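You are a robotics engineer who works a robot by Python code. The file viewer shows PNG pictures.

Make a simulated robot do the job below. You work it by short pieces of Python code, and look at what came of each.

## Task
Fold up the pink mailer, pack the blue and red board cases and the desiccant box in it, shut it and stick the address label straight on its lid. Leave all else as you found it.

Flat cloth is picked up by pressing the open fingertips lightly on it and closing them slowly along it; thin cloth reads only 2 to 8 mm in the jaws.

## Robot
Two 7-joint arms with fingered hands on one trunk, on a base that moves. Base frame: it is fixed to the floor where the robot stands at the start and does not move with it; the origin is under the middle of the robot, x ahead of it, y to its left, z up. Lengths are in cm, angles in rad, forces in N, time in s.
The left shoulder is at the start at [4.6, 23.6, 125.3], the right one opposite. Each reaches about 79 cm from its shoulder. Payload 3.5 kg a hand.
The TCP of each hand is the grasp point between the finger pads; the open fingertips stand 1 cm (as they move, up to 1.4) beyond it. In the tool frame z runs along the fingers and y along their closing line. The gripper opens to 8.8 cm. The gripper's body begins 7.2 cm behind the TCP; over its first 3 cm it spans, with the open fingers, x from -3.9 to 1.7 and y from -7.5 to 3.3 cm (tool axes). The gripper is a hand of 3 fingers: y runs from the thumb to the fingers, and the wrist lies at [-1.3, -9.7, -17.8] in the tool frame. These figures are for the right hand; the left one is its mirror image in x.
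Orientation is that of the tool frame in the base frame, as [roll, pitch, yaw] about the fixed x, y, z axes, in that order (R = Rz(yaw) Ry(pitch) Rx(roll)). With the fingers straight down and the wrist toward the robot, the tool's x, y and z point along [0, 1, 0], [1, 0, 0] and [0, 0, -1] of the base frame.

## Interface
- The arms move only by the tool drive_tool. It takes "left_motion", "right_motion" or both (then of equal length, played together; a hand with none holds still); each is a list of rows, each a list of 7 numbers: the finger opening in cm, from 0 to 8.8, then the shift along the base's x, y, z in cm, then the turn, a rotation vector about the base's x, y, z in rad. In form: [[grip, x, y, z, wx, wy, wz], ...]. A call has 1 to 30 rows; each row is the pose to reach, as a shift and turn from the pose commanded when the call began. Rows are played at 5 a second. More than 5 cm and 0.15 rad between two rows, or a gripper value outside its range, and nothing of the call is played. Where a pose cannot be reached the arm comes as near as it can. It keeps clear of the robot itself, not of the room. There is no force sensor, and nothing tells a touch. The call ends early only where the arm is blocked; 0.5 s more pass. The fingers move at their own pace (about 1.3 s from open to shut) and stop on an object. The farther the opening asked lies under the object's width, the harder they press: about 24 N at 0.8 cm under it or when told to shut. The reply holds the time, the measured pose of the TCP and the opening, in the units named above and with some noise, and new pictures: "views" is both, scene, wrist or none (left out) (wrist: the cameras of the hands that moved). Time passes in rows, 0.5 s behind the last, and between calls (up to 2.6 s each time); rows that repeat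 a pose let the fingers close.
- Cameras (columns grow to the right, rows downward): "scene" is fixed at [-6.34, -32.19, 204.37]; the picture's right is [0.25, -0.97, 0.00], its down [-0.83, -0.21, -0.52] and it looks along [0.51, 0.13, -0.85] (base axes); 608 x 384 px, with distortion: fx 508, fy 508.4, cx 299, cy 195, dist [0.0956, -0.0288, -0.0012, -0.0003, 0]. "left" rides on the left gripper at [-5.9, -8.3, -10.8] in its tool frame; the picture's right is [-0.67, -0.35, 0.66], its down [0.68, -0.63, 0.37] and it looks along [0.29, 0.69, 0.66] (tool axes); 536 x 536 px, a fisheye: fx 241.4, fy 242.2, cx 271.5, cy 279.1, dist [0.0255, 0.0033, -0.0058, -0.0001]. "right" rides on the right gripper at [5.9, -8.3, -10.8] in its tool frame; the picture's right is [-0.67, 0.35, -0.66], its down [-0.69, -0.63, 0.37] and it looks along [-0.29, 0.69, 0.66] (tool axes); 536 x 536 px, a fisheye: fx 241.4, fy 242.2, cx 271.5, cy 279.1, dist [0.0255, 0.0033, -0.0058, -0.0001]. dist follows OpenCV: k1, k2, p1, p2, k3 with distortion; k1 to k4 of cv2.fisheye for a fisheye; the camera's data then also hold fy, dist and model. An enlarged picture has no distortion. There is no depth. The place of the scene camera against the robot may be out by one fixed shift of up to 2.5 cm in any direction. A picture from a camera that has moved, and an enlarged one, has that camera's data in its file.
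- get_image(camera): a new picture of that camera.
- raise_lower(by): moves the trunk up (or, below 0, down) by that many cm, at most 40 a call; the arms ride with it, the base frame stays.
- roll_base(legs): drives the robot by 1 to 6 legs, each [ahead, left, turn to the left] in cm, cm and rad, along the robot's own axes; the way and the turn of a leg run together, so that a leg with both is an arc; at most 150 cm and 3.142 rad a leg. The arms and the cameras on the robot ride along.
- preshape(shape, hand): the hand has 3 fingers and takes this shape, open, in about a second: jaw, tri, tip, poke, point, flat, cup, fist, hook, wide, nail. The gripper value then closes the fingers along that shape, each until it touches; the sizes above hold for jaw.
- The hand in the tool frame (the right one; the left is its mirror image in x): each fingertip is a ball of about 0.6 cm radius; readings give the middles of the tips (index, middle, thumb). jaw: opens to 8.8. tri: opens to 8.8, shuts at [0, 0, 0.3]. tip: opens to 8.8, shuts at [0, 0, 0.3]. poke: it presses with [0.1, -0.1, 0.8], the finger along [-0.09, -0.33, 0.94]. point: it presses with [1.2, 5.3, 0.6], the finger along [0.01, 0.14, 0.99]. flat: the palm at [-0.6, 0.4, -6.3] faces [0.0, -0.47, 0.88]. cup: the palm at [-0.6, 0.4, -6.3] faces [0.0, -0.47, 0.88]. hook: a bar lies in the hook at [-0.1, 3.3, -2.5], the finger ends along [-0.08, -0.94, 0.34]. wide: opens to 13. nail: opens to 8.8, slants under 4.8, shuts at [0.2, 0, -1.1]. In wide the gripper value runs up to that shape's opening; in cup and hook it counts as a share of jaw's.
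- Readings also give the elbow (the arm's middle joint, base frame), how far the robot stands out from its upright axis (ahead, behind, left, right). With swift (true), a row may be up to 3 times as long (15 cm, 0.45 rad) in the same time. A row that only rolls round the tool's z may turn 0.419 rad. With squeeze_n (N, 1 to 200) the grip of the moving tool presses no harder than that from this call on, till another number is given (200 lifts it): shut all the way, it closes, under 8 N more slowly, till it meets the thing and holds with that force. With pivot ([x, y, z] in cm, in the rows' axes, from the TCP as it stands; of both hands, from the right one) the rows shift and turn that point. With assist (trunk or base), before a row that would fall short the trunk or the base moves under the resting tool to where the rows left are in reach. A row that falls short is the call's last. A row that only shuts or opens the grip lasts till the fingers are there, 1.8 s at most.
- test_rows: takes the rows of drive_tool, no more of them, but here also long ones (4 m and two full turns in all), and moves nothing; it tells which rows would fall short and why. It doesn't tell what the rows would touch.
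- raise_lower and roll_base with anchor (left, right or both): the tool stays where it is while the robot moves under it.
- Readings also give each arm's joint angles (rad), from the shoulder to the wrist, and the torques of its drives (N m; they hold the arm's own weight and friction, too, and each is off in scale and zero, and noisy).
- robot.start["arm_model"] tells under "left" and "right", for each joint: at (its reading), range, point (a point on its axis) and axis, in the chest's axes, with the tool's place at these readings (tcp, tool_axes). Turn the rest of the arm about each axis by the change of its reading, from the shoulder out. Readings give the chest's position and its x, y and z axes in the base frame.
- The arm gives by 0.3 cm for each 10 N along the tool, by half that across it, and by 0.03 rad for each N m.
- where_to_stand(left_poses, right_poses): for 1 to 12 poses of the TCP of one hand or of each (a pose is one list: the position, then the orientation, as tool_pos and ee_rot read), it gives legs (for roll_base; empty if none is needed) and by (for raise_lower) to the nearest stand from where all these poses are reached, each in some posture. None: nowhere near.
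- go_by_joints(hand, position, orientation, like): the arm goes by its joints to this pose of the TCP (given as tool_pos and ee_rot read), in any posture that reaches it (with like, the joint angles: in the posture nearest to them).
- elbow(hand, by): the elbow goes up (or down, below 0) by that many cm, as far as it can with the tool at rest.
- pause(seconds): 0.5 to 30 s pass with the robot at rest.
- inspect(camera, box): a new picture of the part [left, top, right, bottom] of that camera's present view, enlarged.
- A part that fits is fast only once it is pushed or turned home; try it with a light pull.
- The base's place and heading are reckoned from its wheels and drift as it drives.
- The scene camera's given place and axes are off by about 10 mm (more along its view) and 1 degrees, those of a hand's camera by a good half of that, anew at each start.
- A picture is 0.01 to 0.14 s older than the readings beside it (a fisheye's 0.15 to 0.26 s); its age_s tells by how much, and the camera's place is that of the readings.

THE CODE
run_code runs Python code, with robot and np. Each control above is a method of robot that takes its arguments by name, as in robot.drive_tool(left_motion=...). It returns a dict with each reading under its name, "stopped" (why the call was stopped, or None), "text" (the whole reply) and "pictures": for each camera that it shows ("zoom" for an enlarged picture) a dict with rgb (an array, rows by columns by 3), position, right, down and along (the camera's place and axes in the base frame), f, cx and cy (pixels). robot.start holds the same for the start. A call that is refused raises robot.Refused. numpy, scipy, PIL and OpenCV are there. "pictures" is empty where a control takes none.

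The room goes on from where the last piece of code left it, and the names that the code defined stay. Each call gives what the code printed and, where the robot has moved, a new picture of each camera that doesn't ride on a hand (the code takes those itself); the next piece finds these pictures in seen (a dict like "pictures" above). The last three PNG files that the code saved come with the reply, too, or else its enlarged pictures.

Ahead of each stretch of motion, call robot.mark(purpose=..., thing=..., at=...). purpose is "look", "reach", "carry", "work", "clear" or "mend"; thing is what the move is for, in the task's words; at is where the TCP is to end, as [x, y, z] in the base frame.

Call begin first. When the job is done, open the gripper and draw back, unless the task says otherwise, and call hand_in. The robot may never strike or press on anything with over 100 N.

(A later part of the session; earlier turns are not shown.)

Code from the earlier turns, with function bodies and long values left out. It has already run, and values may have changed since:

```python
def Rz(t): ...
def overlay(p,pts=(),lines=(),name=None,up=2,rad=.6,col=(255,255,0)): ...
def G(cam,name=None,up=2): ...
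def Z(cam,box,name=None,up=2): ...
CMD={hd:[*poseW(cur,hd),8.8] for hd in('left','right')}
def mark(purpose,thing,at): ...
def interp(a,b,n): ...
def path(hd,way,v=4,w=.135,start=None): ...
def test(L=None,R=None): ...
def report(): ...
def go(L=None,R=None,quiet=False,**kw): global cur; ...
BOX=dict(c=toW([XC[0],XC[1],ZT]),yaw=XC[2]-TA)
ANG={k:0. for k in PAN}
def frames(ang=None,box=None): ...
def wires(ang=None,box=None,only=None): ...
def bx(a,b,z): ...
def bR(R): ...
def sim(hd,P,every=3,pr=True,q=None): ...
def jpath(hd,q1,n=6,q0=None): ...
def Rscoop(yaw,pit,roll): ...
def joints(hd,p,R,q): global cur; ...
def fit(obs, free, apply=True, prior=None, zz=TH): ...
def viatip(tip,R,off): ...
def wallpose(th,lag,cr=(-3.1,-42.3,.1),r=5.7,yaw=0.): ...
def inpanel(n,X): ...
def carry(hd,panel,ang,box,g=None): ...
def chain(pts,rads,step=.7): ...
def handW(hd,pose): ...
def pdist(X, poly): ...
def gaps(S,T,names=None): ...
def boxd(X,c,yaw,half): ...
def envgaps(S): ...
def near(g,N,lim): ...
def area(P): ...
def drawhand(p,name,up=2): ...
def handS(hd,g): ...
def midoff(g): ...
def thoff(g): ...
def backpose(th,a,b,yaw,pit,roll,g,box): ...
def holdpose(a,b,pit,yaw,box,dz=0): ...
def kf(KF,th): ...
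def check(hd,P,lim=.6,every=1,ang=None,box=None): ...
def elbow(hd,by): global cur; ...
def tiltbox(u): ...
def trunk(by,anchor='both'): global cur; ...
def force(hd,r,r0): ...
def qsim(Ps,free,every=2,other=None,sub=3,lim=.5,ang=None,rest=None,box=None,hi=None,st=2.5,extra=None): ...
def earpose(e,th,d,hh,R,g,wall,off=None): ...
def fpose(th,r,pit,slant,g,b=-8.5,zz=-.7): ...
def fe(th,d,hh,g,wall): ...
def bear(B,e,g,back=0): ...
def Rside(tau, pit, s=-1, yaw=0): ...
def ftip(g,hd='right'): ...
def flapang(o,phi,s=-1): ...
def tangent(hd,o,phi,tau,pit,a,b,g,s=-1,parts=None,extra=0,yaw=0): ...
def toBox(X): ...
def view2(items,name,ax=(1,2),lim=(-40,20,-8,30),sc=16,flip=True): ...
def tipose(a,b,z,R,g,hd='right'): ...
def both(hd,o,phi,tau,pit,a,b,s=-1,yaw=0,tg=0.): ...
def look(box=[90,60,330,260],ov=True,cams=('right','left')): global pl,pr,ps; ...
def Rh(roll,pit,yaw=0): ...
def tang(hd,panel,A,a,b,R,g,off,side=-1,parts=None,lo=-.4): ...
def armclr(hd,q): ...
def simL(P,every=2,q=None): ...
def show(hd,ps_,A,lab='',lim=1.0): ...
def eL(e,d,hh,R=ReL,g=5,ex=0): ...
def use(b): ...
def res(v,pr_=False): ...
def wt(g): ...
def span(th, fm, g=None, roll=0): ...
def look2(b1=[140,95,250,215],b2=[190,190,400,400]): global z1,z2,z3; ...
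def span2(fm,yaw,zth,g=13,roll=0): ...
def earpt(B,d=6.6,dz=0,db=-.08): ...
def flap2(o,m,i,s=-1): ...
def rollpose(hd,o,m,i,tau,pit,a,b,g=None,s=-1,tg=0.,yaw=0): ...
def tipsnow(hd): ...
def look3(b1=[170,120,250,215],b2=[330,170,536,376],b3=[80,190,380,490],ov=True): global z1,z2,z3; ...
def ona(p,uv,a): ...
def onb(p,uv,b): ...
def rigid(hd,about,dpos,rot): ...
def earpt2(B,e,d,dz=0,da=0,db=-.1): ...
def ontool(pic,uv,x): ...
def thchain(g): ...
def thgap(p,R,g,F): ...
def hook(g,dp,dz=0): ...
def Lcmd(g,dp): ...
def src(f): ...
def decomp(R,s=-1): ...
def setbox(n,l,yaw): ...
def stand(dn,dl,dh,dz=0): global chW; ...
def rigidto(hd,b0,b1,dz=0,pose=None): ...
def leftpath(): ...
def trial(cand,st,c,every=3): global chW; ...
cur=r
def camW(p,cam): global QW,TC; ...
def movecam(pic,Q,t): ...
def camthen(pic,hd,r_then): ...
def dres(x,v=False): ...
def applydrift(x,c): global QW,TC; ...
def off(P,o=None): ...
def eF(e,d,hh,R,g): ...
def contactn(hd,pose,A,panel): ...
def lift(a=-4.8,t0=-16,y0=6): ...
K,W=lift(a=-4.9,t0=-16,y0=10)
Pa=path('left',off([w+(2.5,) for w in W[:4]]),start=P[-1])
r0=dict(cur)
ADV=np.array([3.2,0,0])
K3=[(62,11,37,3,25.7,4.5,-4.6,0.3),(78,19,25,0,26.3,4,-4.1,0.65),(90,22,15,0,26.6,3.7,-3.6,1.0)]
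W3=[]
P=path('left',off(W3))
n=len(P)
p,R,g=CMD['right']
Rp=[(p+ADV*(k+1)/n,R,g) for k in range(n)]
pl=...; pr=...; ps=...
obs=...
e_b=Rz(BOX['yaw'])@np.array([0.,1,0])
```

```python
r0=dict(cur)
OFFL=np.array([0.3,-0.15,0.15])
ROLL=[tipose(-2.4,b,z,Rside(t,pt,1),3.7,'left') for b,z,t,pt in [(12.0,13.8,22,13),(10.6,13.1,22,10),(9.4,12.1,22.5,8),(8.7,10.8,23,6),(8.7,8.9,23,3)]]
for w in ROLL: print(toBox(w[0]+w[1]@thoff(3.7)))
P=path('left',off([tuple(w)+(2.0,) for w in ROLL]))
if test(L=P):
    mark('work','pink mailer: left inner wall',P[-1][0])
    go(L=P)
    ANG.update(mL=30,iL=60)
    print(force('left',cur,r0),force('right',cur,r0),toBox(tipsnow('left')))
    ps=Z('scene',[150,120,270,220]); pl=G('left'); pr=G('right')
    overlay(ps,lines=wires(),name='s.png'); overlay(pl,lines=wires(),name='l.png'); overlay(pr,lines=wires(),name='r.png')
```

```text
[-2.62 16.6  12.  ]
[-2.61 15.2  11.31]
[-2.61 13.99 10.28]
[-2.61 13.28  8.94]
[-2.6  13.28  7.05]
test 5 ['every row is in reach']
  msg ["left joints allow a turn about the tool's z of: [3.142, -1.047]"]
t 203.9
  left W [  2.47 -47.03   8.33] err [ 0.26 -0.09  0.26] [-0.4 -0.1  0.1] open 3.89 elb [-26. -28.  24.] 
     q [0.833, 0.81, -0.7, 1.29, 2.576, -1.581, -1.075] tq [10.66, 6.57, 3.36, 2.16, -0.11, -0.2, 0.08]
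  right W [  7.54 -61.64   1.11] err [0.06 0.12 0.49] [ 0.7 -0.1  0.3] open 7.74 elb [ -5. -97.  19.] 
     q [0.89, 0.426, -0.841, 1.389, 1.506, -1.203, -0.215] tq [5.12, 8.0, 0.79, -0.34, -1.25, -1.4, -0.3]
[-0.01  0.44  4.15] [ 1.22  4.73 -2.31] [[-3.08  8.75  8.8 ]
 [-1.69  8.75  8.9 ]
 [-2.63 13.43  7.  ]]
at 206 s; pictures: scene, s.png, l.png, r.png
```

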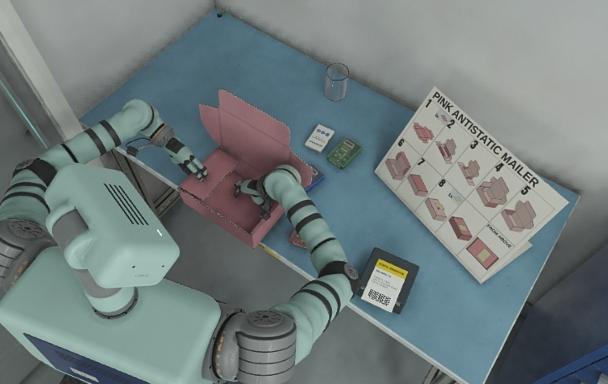

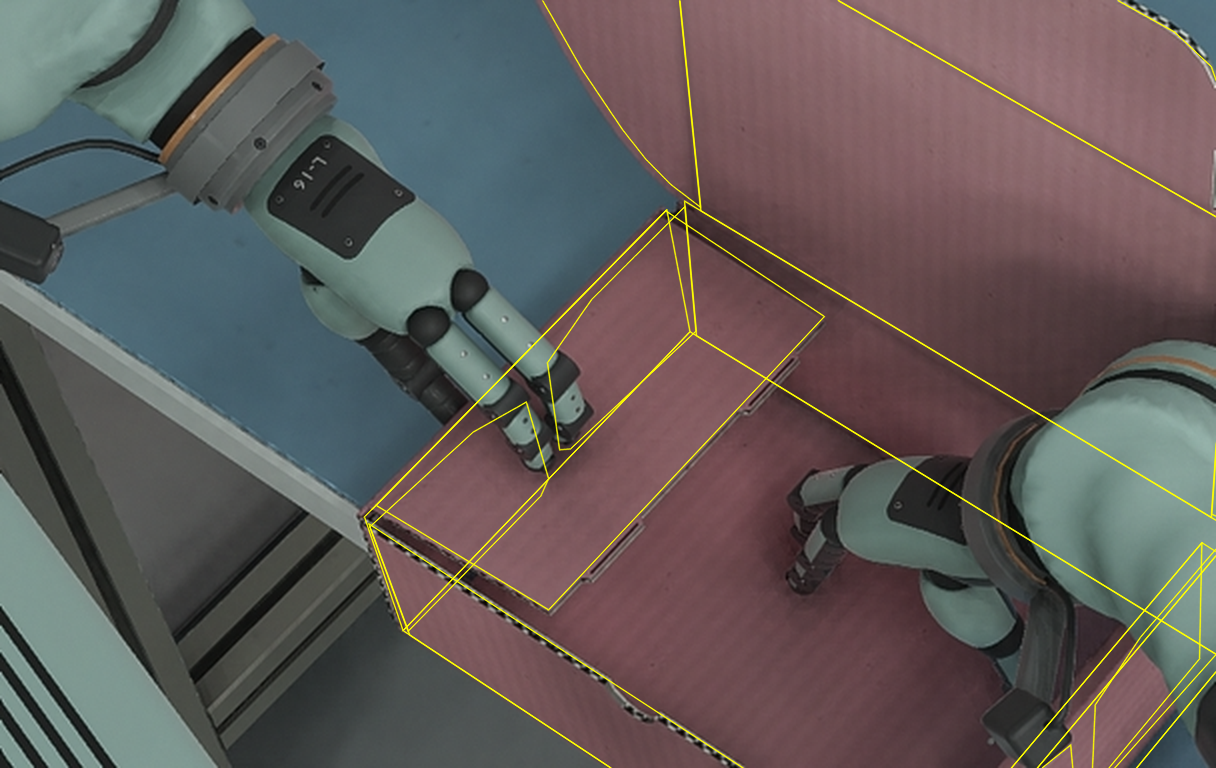

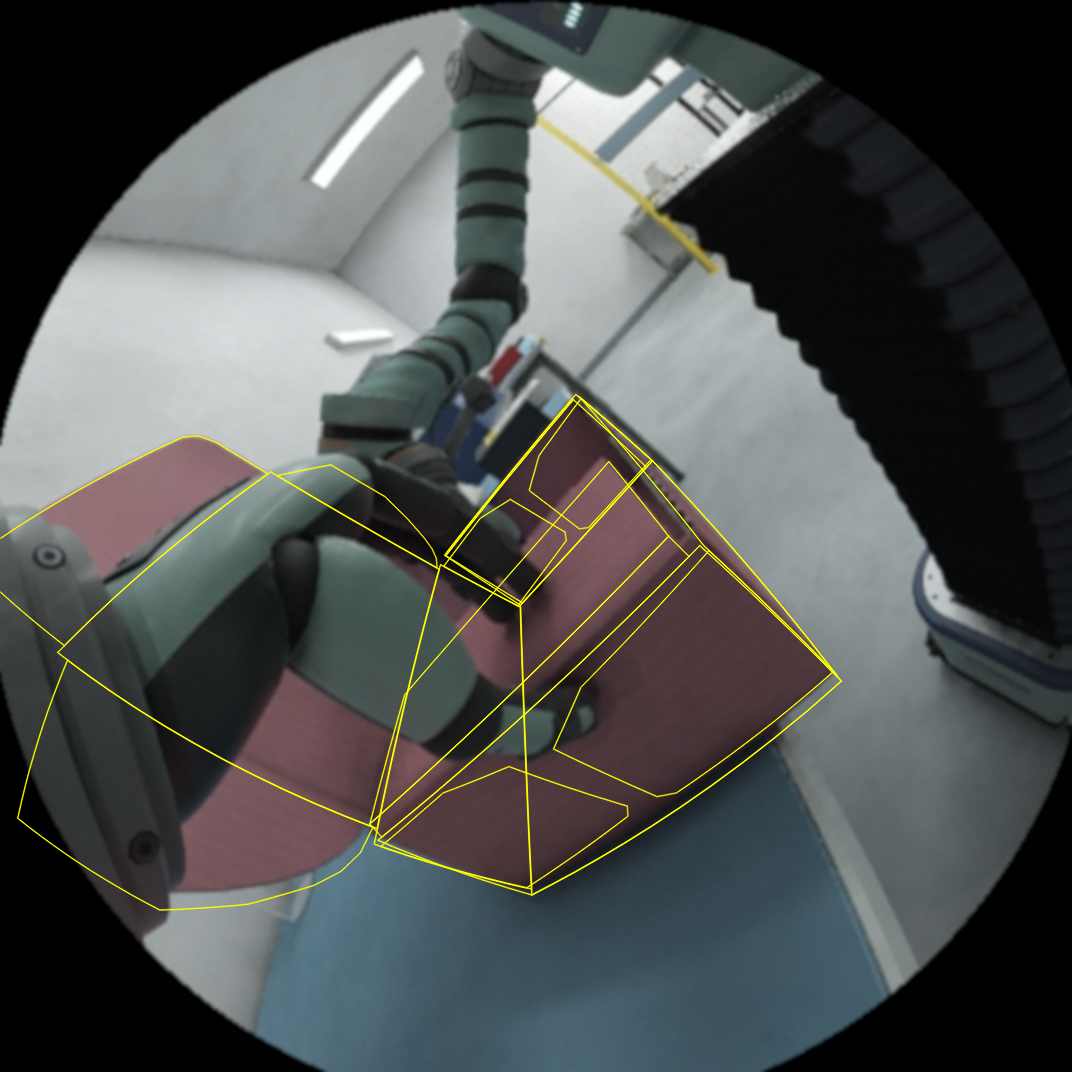

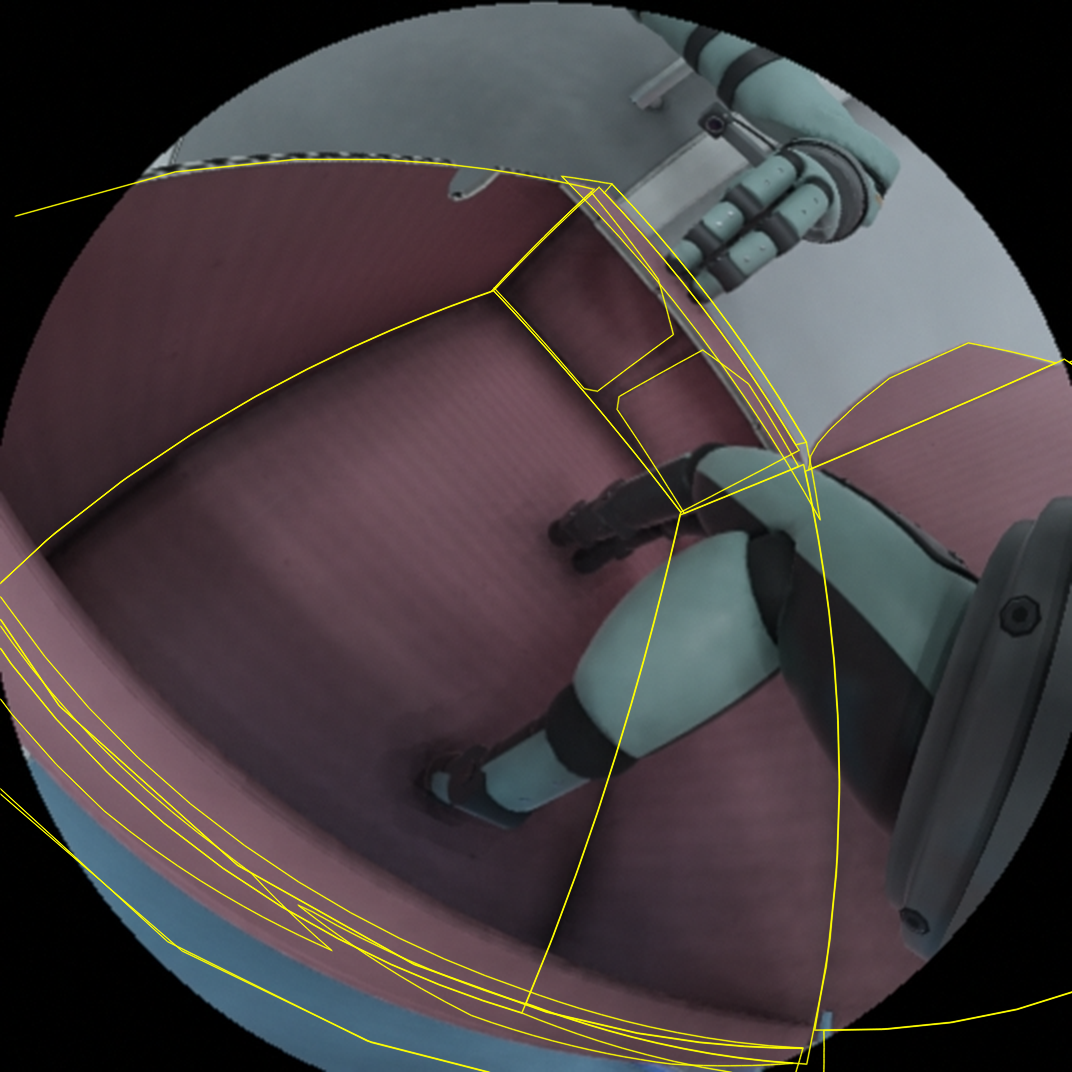

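```python
r0=dict(cur)
ROLL=[tuple(tipose(-2.4,b,z,Rside(t,pt,1),3.7,'left'))+(1.3,) for b,z,t,pt in [(8.65,6.6,15,2),(8.65,4.3,7,1)]]
P=path('left',off(ROLL))
R6=Rside(6,1,1)
p0=P[-1][0]; p1=bx(-2.55,12.5,3.35)-OFFL
P+=[(p0+(p1-p0)*u,R6,g) for u,g in [(0.17,3.2),(0.34,2.7),(0.51,2.2),(0.68,1.7),(0.85,1.2),(1,0.6),(1,0)]]
print(toBox(p0+OFFL))
if test(L=P):
    mark('work','pink mailer: left inner wall',P[-1][0])
    go(L=P,squeeze_n=14)
    ANG.update(mL=78,iL=102,oL=90)
    print(force('left',cur,r0),force('right',cur,r0),toBox(tipsnow('left')))
    ps=Z('scene',[150,120,270,220],'s.png'); pl=G('left','l.png'); pr=Z('right',[230,70,430,270],'r.png')
```

```text
[-2.61 11.1   4.3 ]
test 11 ['every row is in reach']
  msg ["left joints allow a turn about the tool's z of: [3.142, -2.967]"]
t 211.4
  left W [  2.63 -45.91   3.61] err [ 0.37 -0.42  0.41] [-0.4  0.2  0.1] open 2.31 elb [-24. -28.  25.] 
     q [0.908, 0.808, -0.857, 1.299, 2.318, -1.508, -0.997] tq [11.05, 10.96, 3.39, -0.94, -1.74, -0.73, -0.06]
  right W [  7.63 -61.46   1.02] err [0.16 0.3  0.4 ] [ 0.5 -0.2 -0. ] open 7.69 elb [ -5. -97.  19.] 
     q [0.892, 0.426, -0.843, 1.388, 1.504, -1.204, -0.209] tq [5.43, 7.17, 0.06, -0.62, -1.03, -1.78, -0.27]
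[-3.83 -8.33  2.11] [-0.2  -1.98  1.53] [[-3.04 10.59  3.2 ]
 [-1.64 10.59  3.3 ]
 [-2.7  13.61  3.1 ]]
at 215 s; pictures: scene, s.png, l.png, r.png
```

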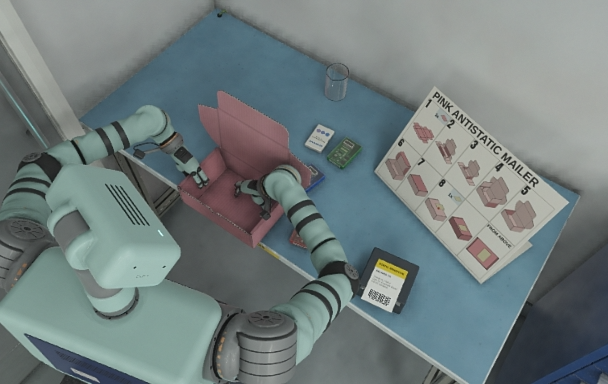

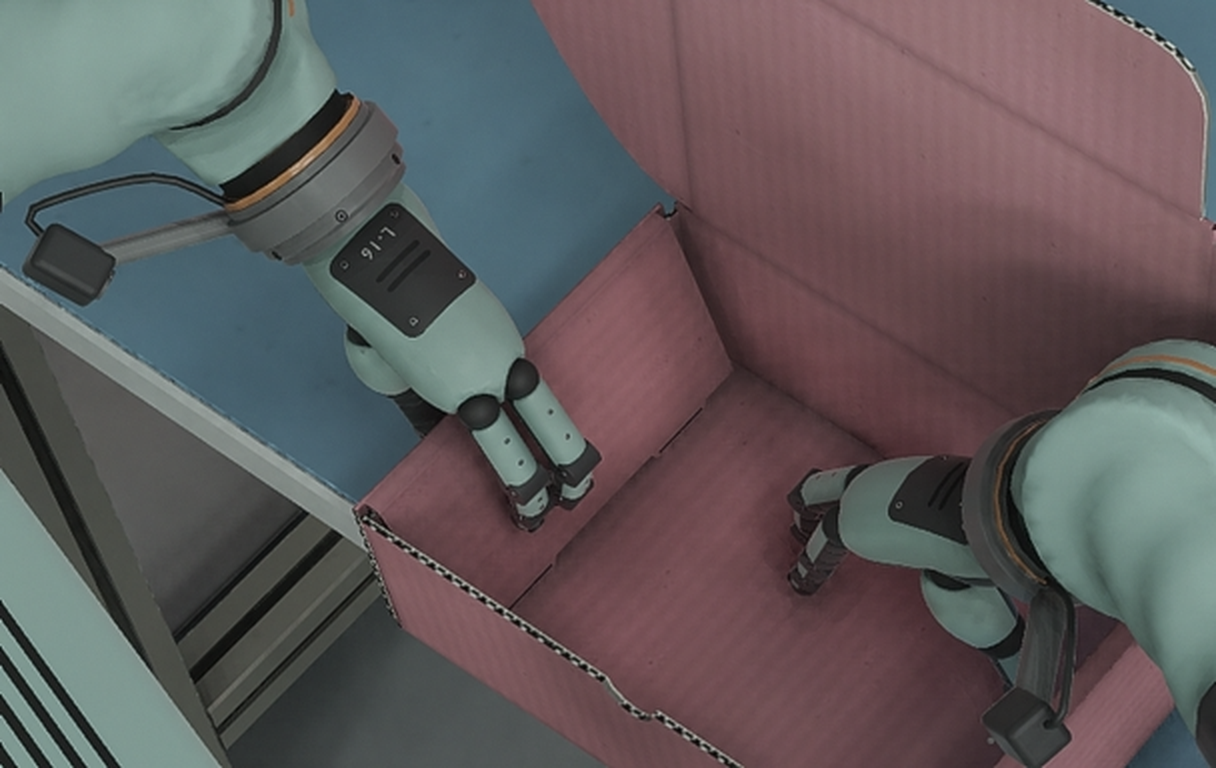

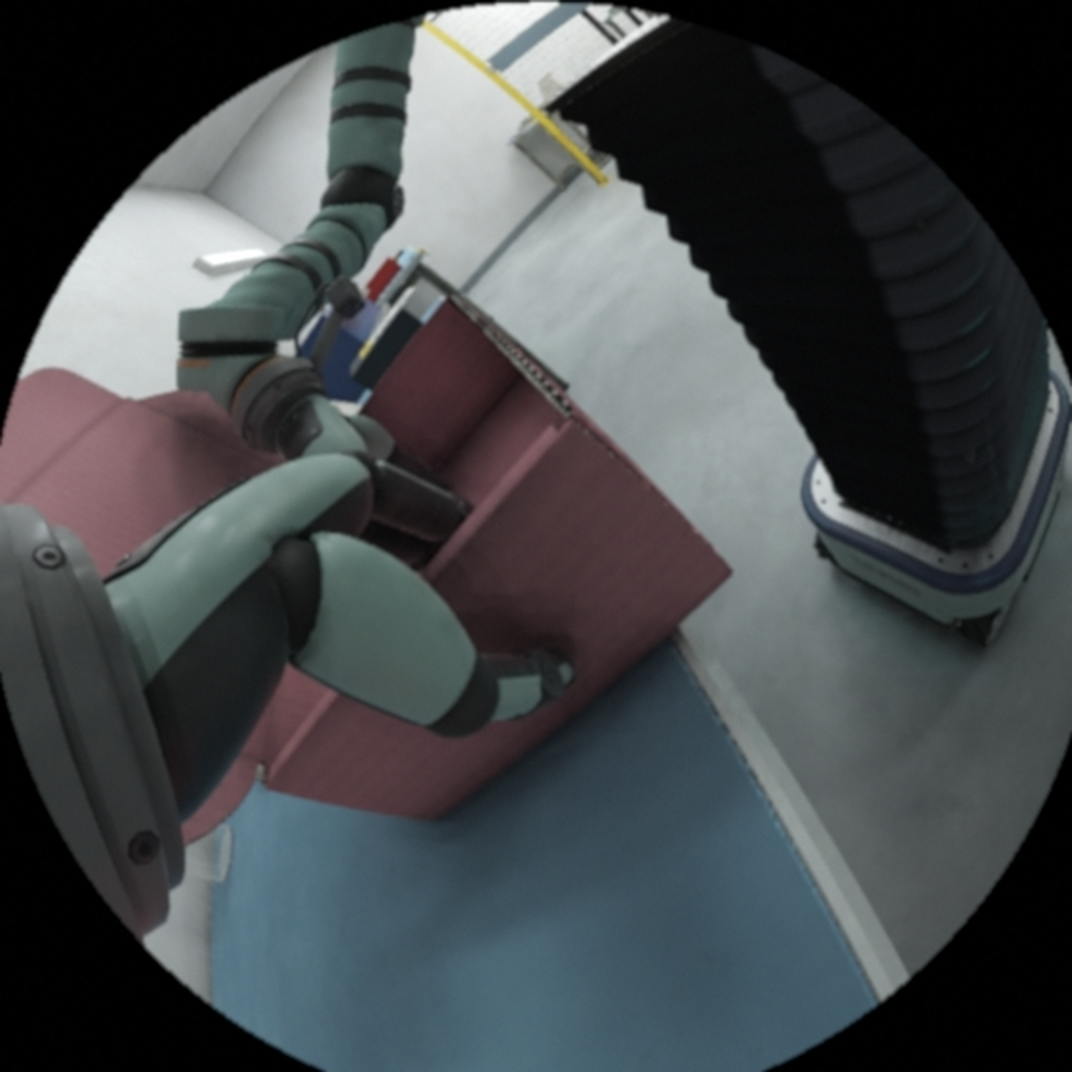

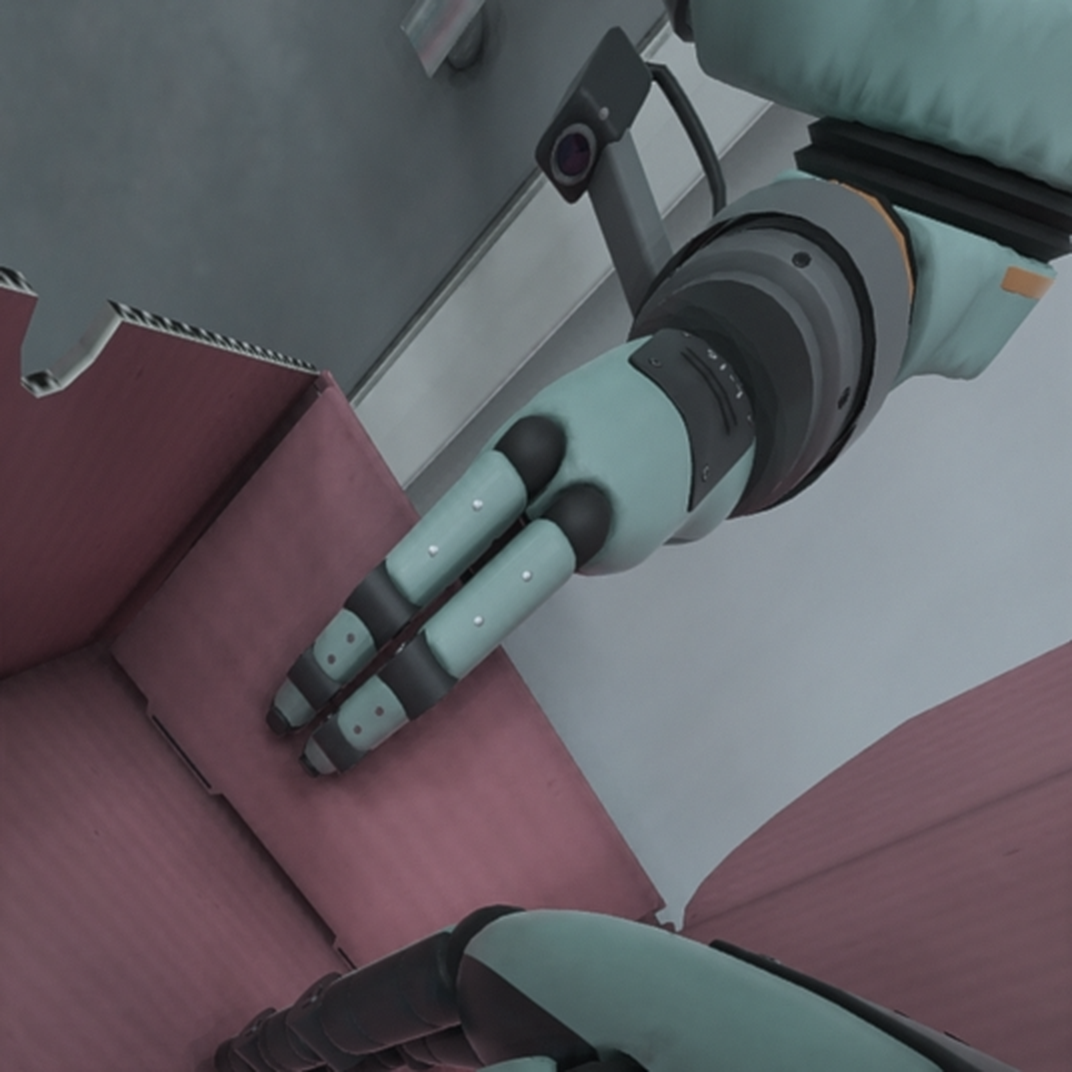

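```python
z2=Z('right',[245,165,315,235],'r.png')
z3=Z('left',[110,350,170,410],'l.png')
z1=Z('scene',[195,140,235,175],'s.png')
```

```text
at 219 s; pictures: r.png, l.png, s.png
```

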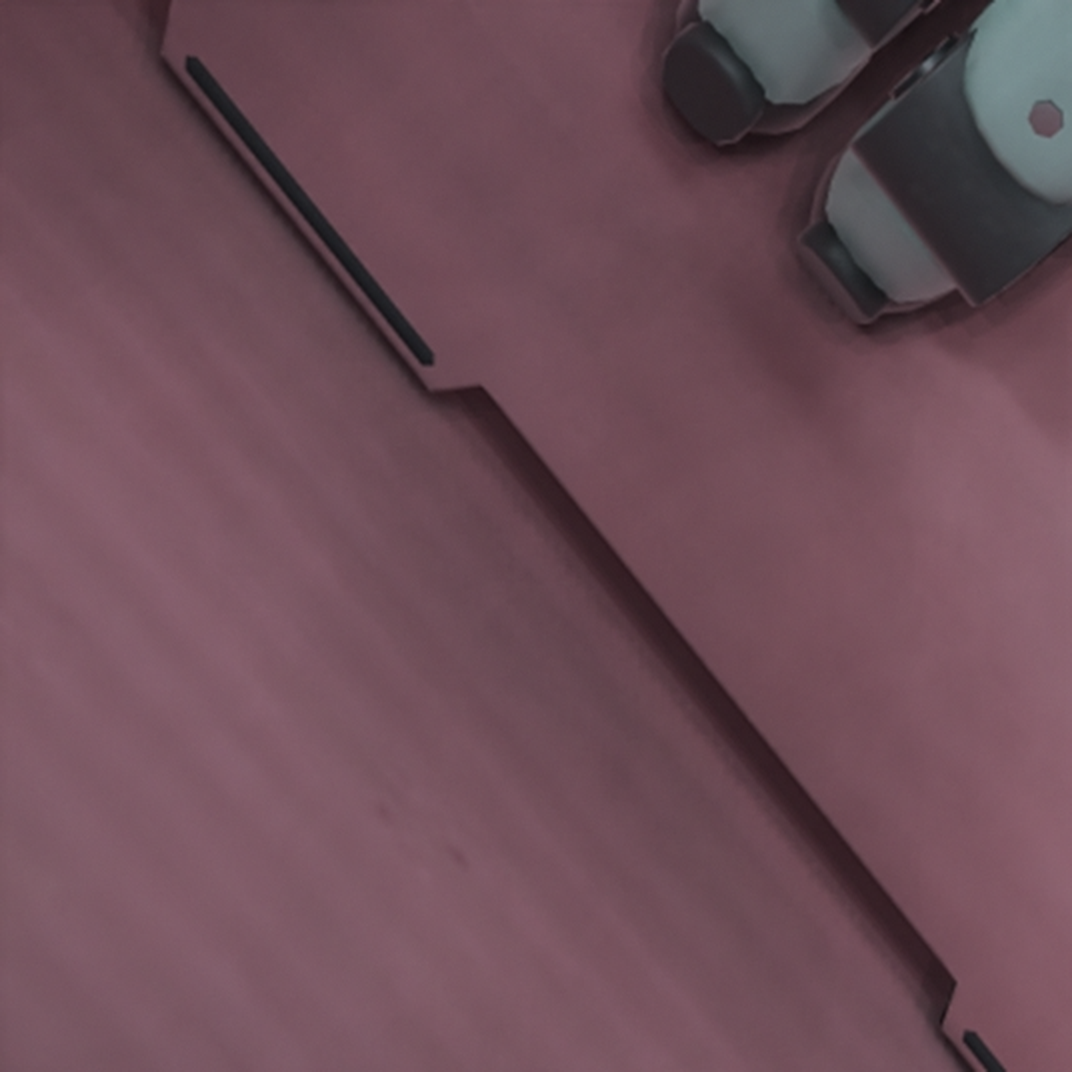

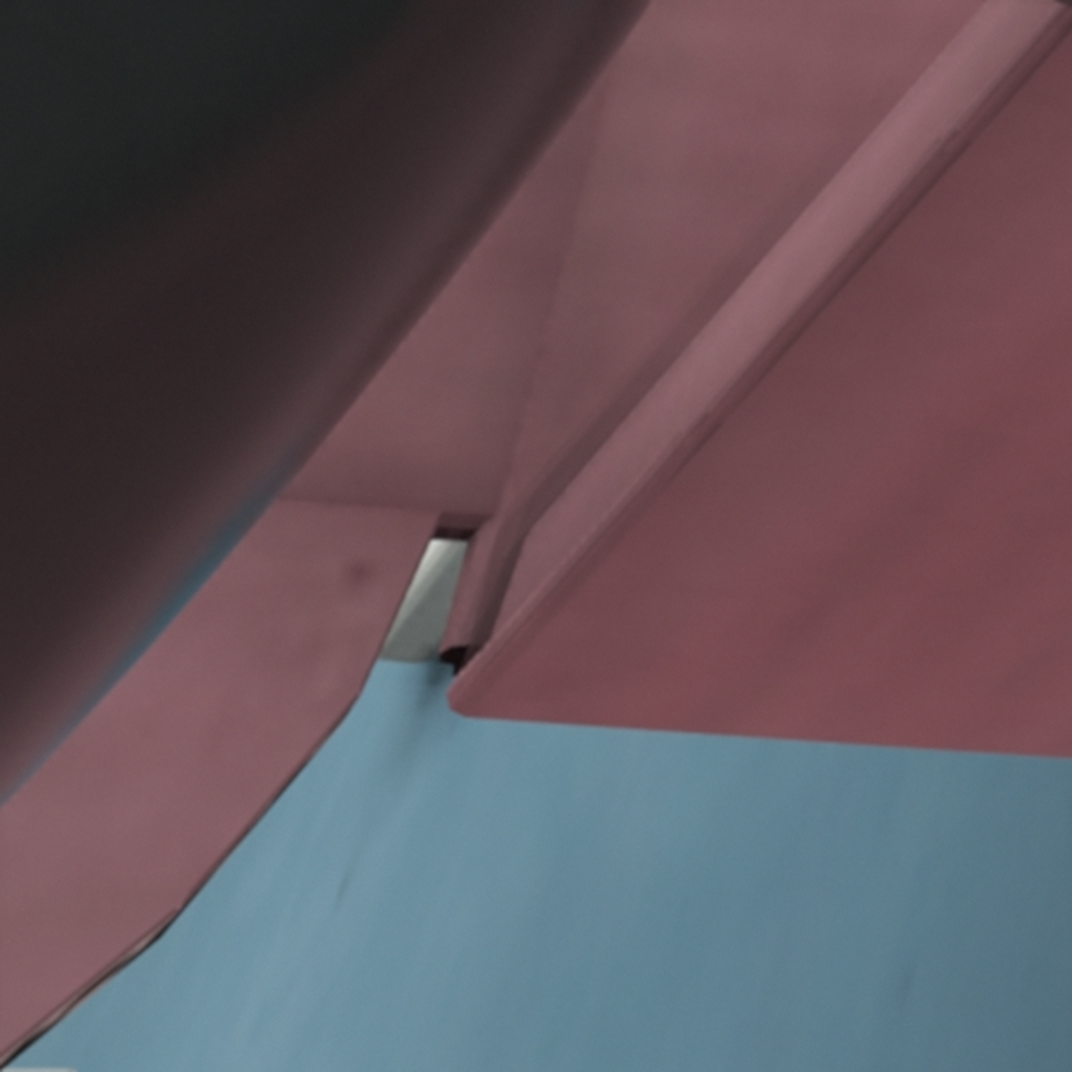

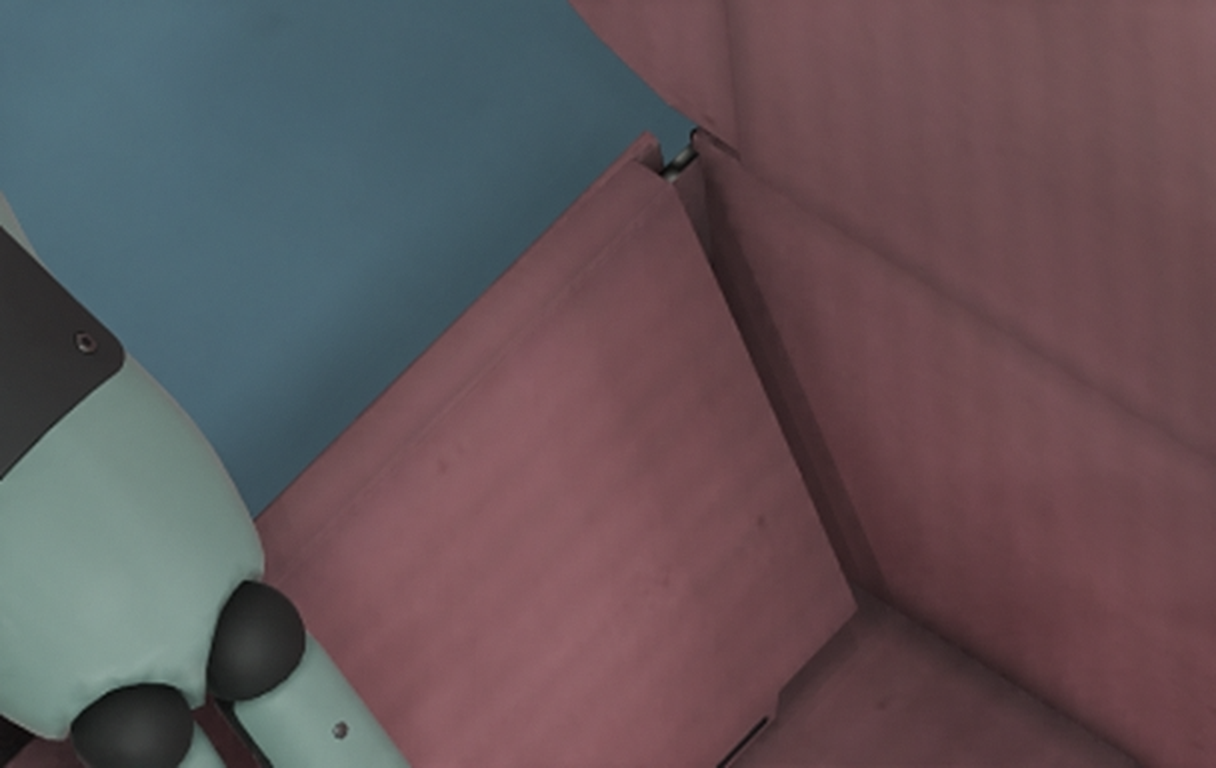

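```python
r0=dict(cur)
p,R,g=CMD['left']
R13=Rside(13,1,1)
P=interp((p,R,0),(p+np.array([0,0,0.35])+0.05*e_b,R13,0),4)
P+=[P[-1]]
mark('work','pink mailer: left inner wall',P[-1][0])
go(L=P,squeeze_n=25)
print(force('left',cur,r0),force('right',cur,r0),toBox(tipsnow('left')))
ps=Z('scene',[170,135,240,195],'s.png'); pl=Z('left',[100,170,400,470],'l.png'); pr=Z('right',[245,145,355,255],'r.png')
```

```text
msg ["left joints allow a turn about the tool's z of: [3.142, -1.047]"]
t 220.7
  left W [  2.62 -45.5    3.45] err [ 0.35 -0.06 -0.1 ] [-0.2 -0.  -0.3] open 1.31 elb [-25. -29.  24.] 
     q [0.874, 0.789, -0.806, 1.22, 2.436, -1.56, -1.084] tq [15.68, 5.62, 5.42, 3.53, 1.06, 0.57, 0.12]
  right W [  7.51 -61.7    1.09] err [0.04 0.06 0.47] [ 0.8 -0.2  0.1] open 7.69 elb [ -5. -97.  19.] 
     q [0.888, 0.429, -0.84, 1.395, 1.503, -1.201, -0.211] tq [5.71, 4.21, -0.24, -0.07, -0.7, -1.33, -0.29]
[ 0.14 10.76 -9.26] [-0.04 -6.41  2.54] [[-2.89 11.61  3.7 ]
 [-1.53 11.7   3.7 ]
 [-2.55 13.24  3.5 ]]
at 224 s; pictures: scene, s.png, l.png, r.png
```

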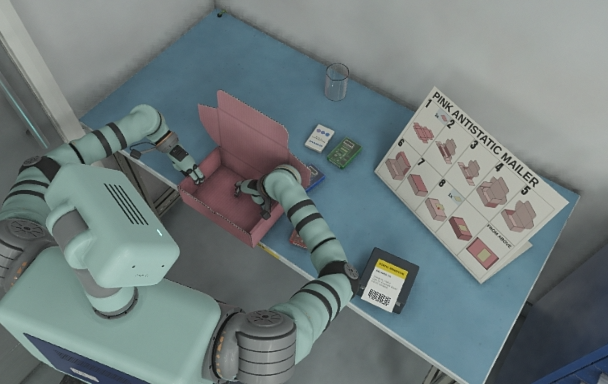

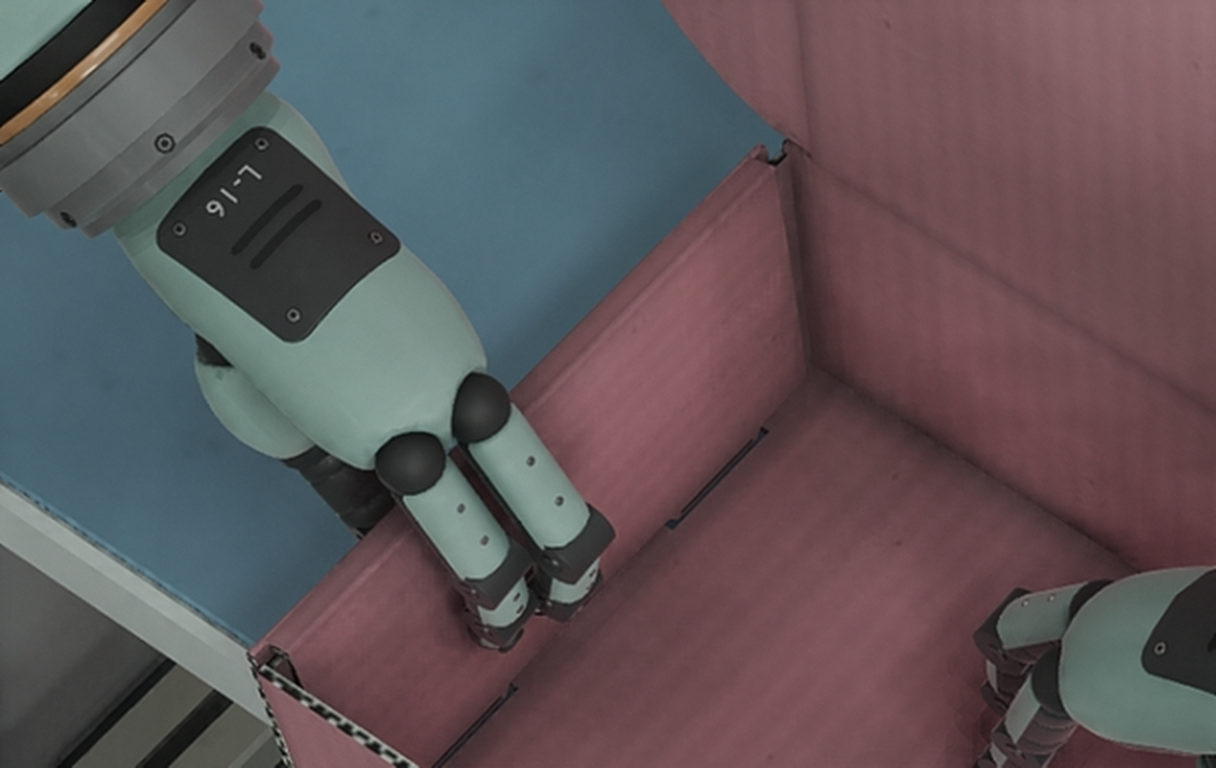

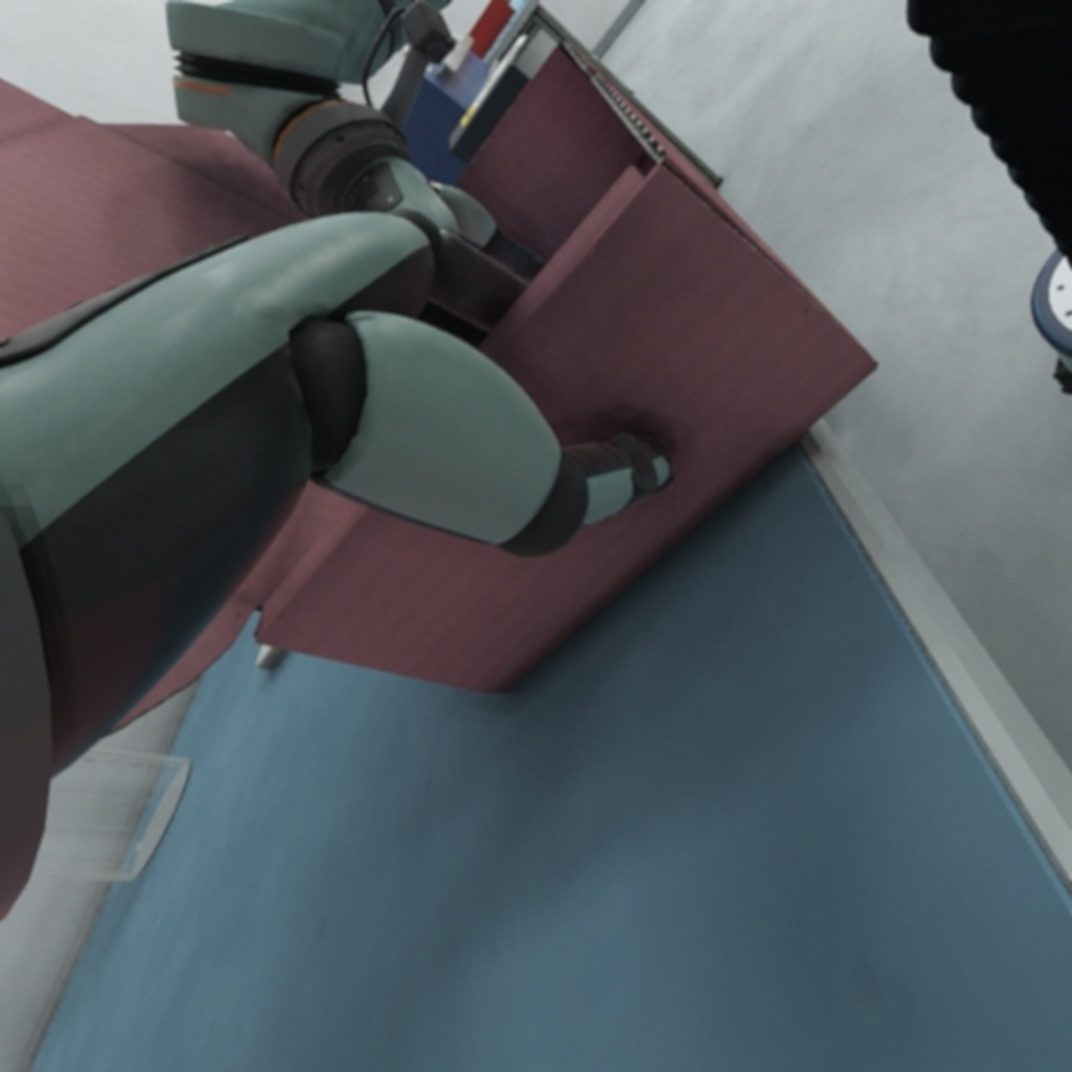

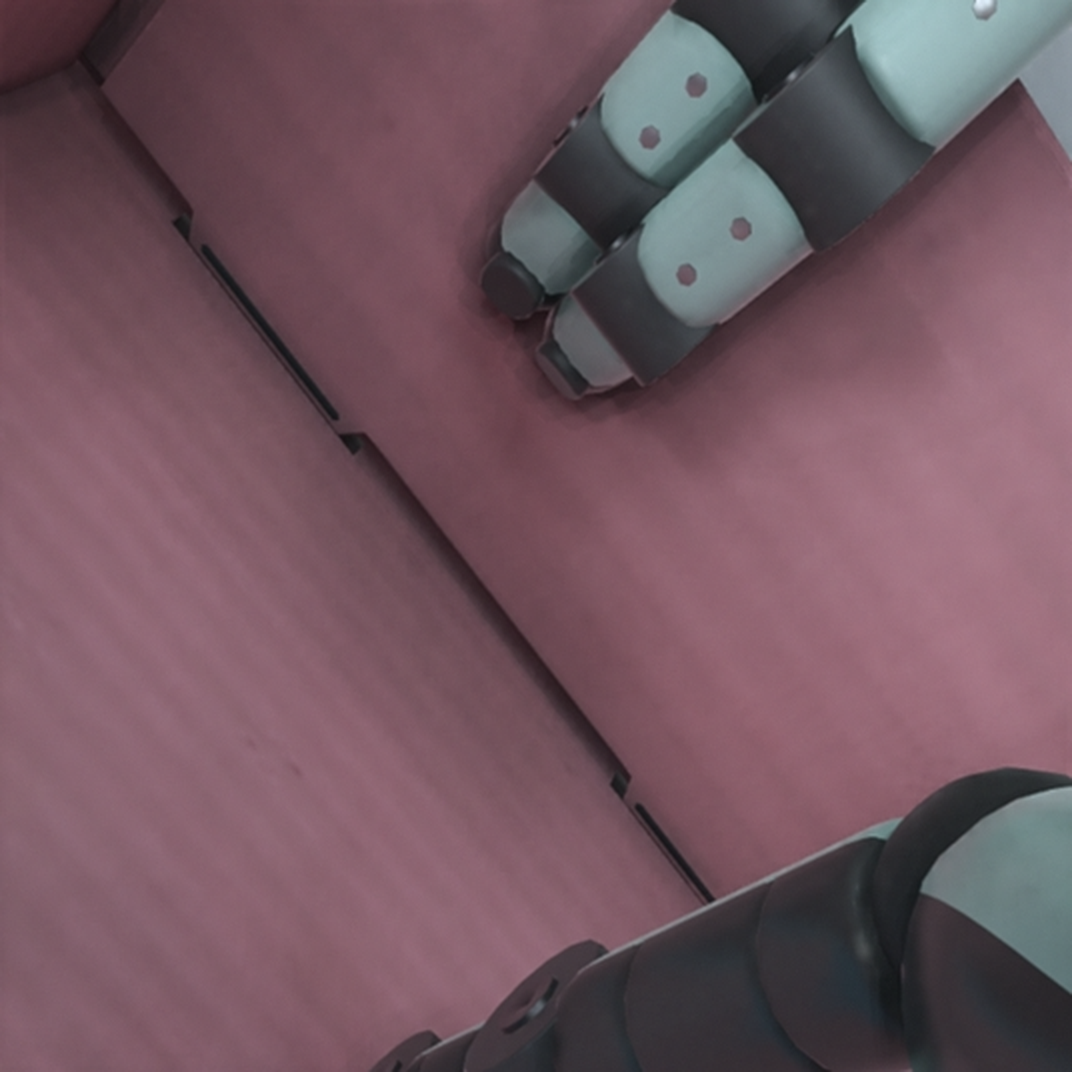

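```python
import inspect as _i
look(box=[130,90,310,230],ov=False)
report()
```

```text
left W [  2.62 -45.5    3.45] err [ 0.35 -0.06 -0.1 ] [-0.2 -0.  -0.3] open 1.31 elb [-25. -29.  24.] 
     q [0.874, 0.789, -0.806, 1.22, 2.436, -1.56, -1.084] tq [15.68, 5.62, 5.42, 3.53, 1.06, 0.57, 0.12]
  right W [  7.51 -61.7    1.09] err [0.04 0.06 0.47] [ 0.8 -0.2  0.1] open 7.69 elb [ -5. -97.  19.] 
     q [0.888, 0.429, -0.84, 1.395, 1.503, -1.201, -0.211] tq [5.71, 4.21, -0.24, -0.07, -0.7, -1.33, -0.29]
at 227 s; pictures: r.png, s.png, l.png
```

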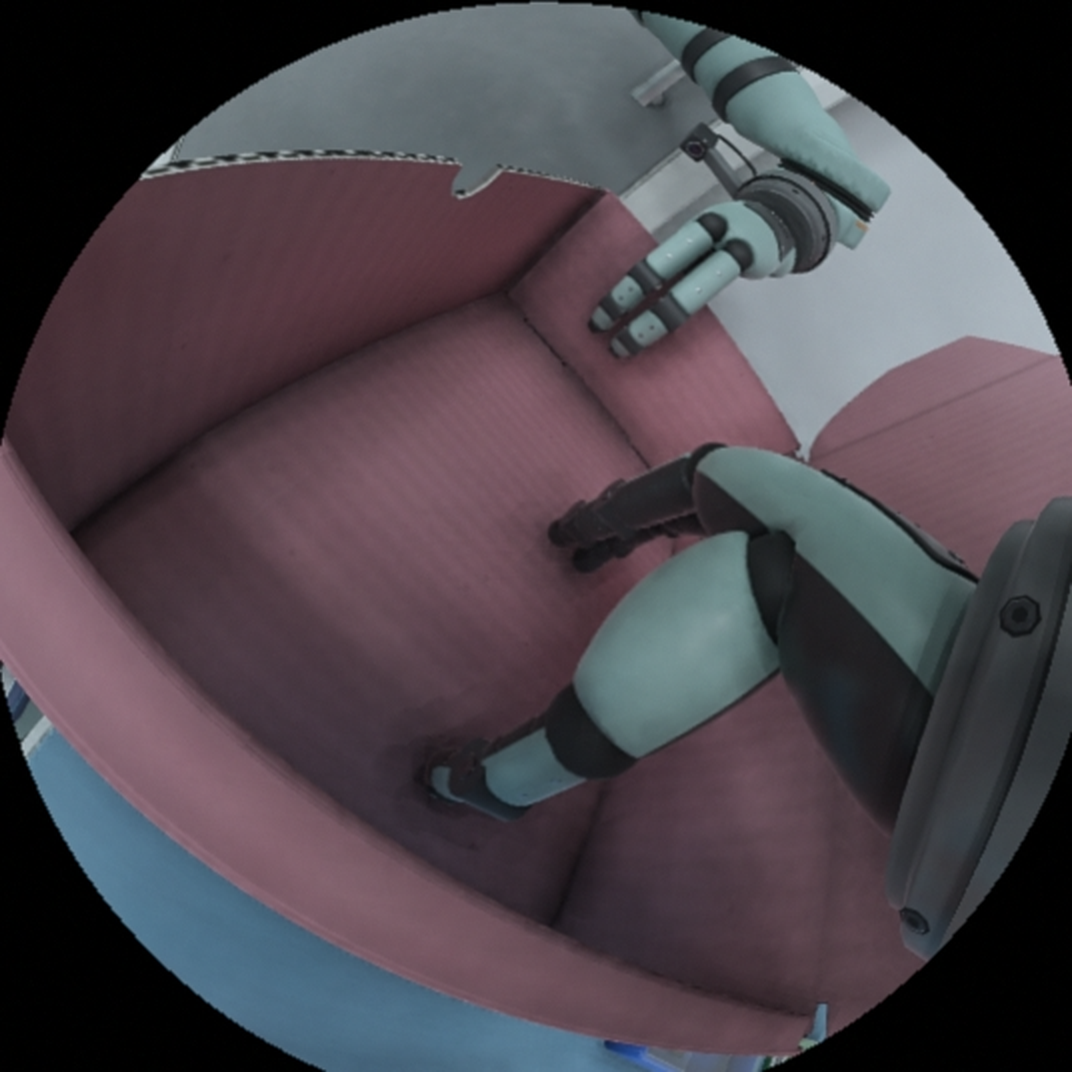

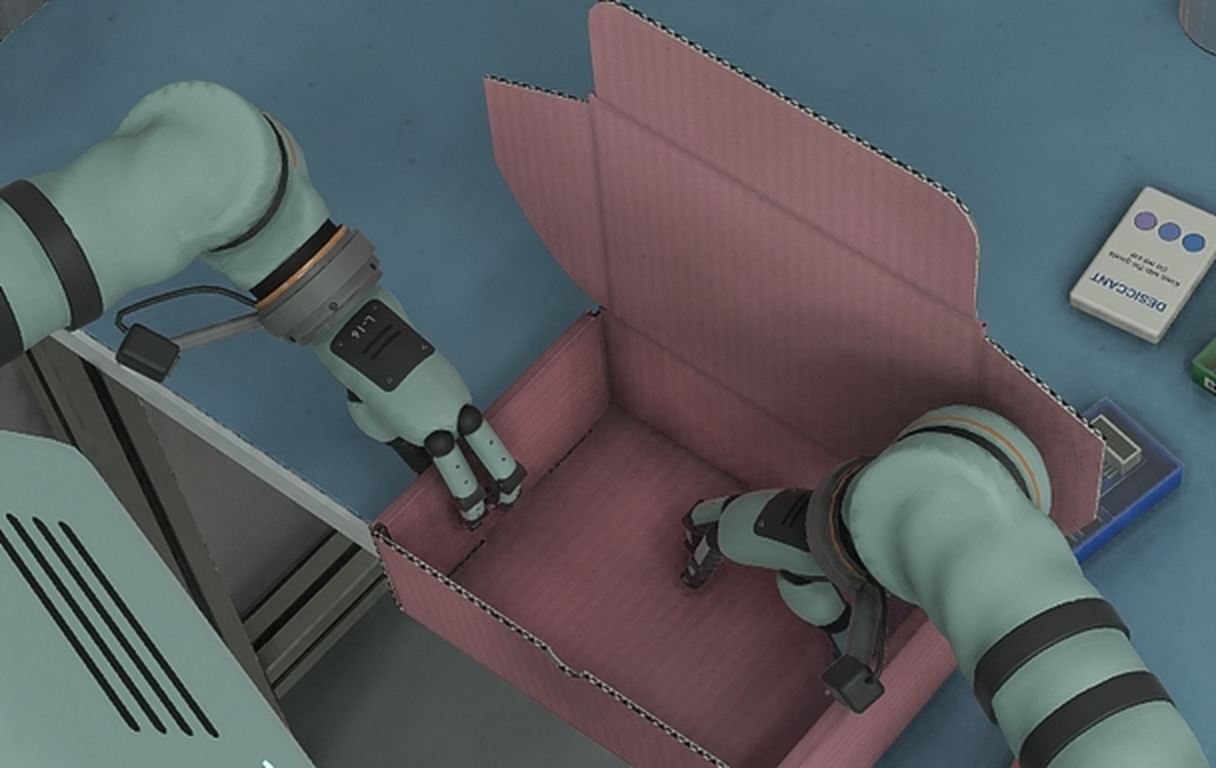

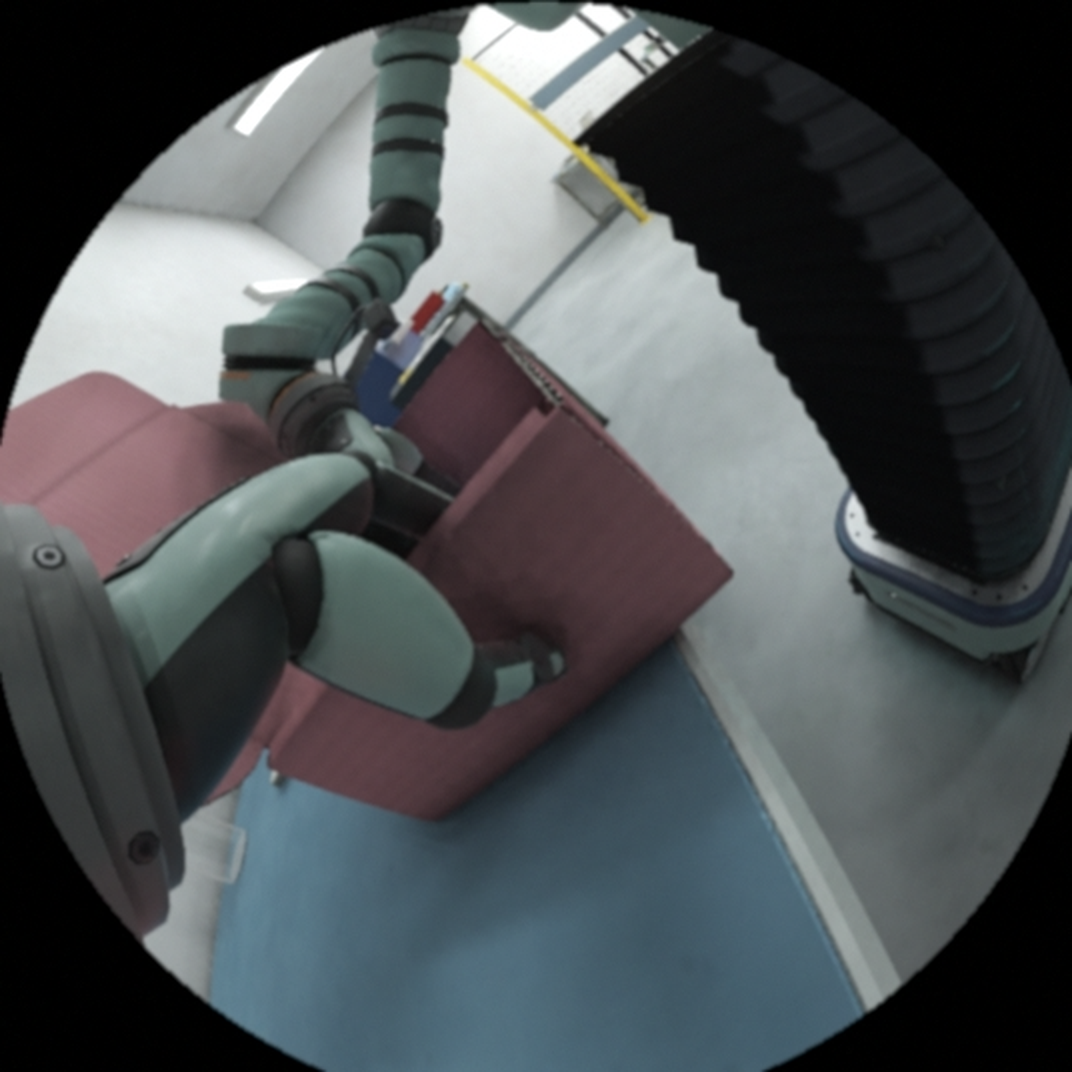

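```python
p1=Z('scene',[190,145,230,182],'a.png')
p2=Z('right',[240,130,340,250],'b.png')
p3=Z('scene',[300,150,480,300],'c.png')
```

```text
at 231 s; pictures: a.png, b.png, c.png
```

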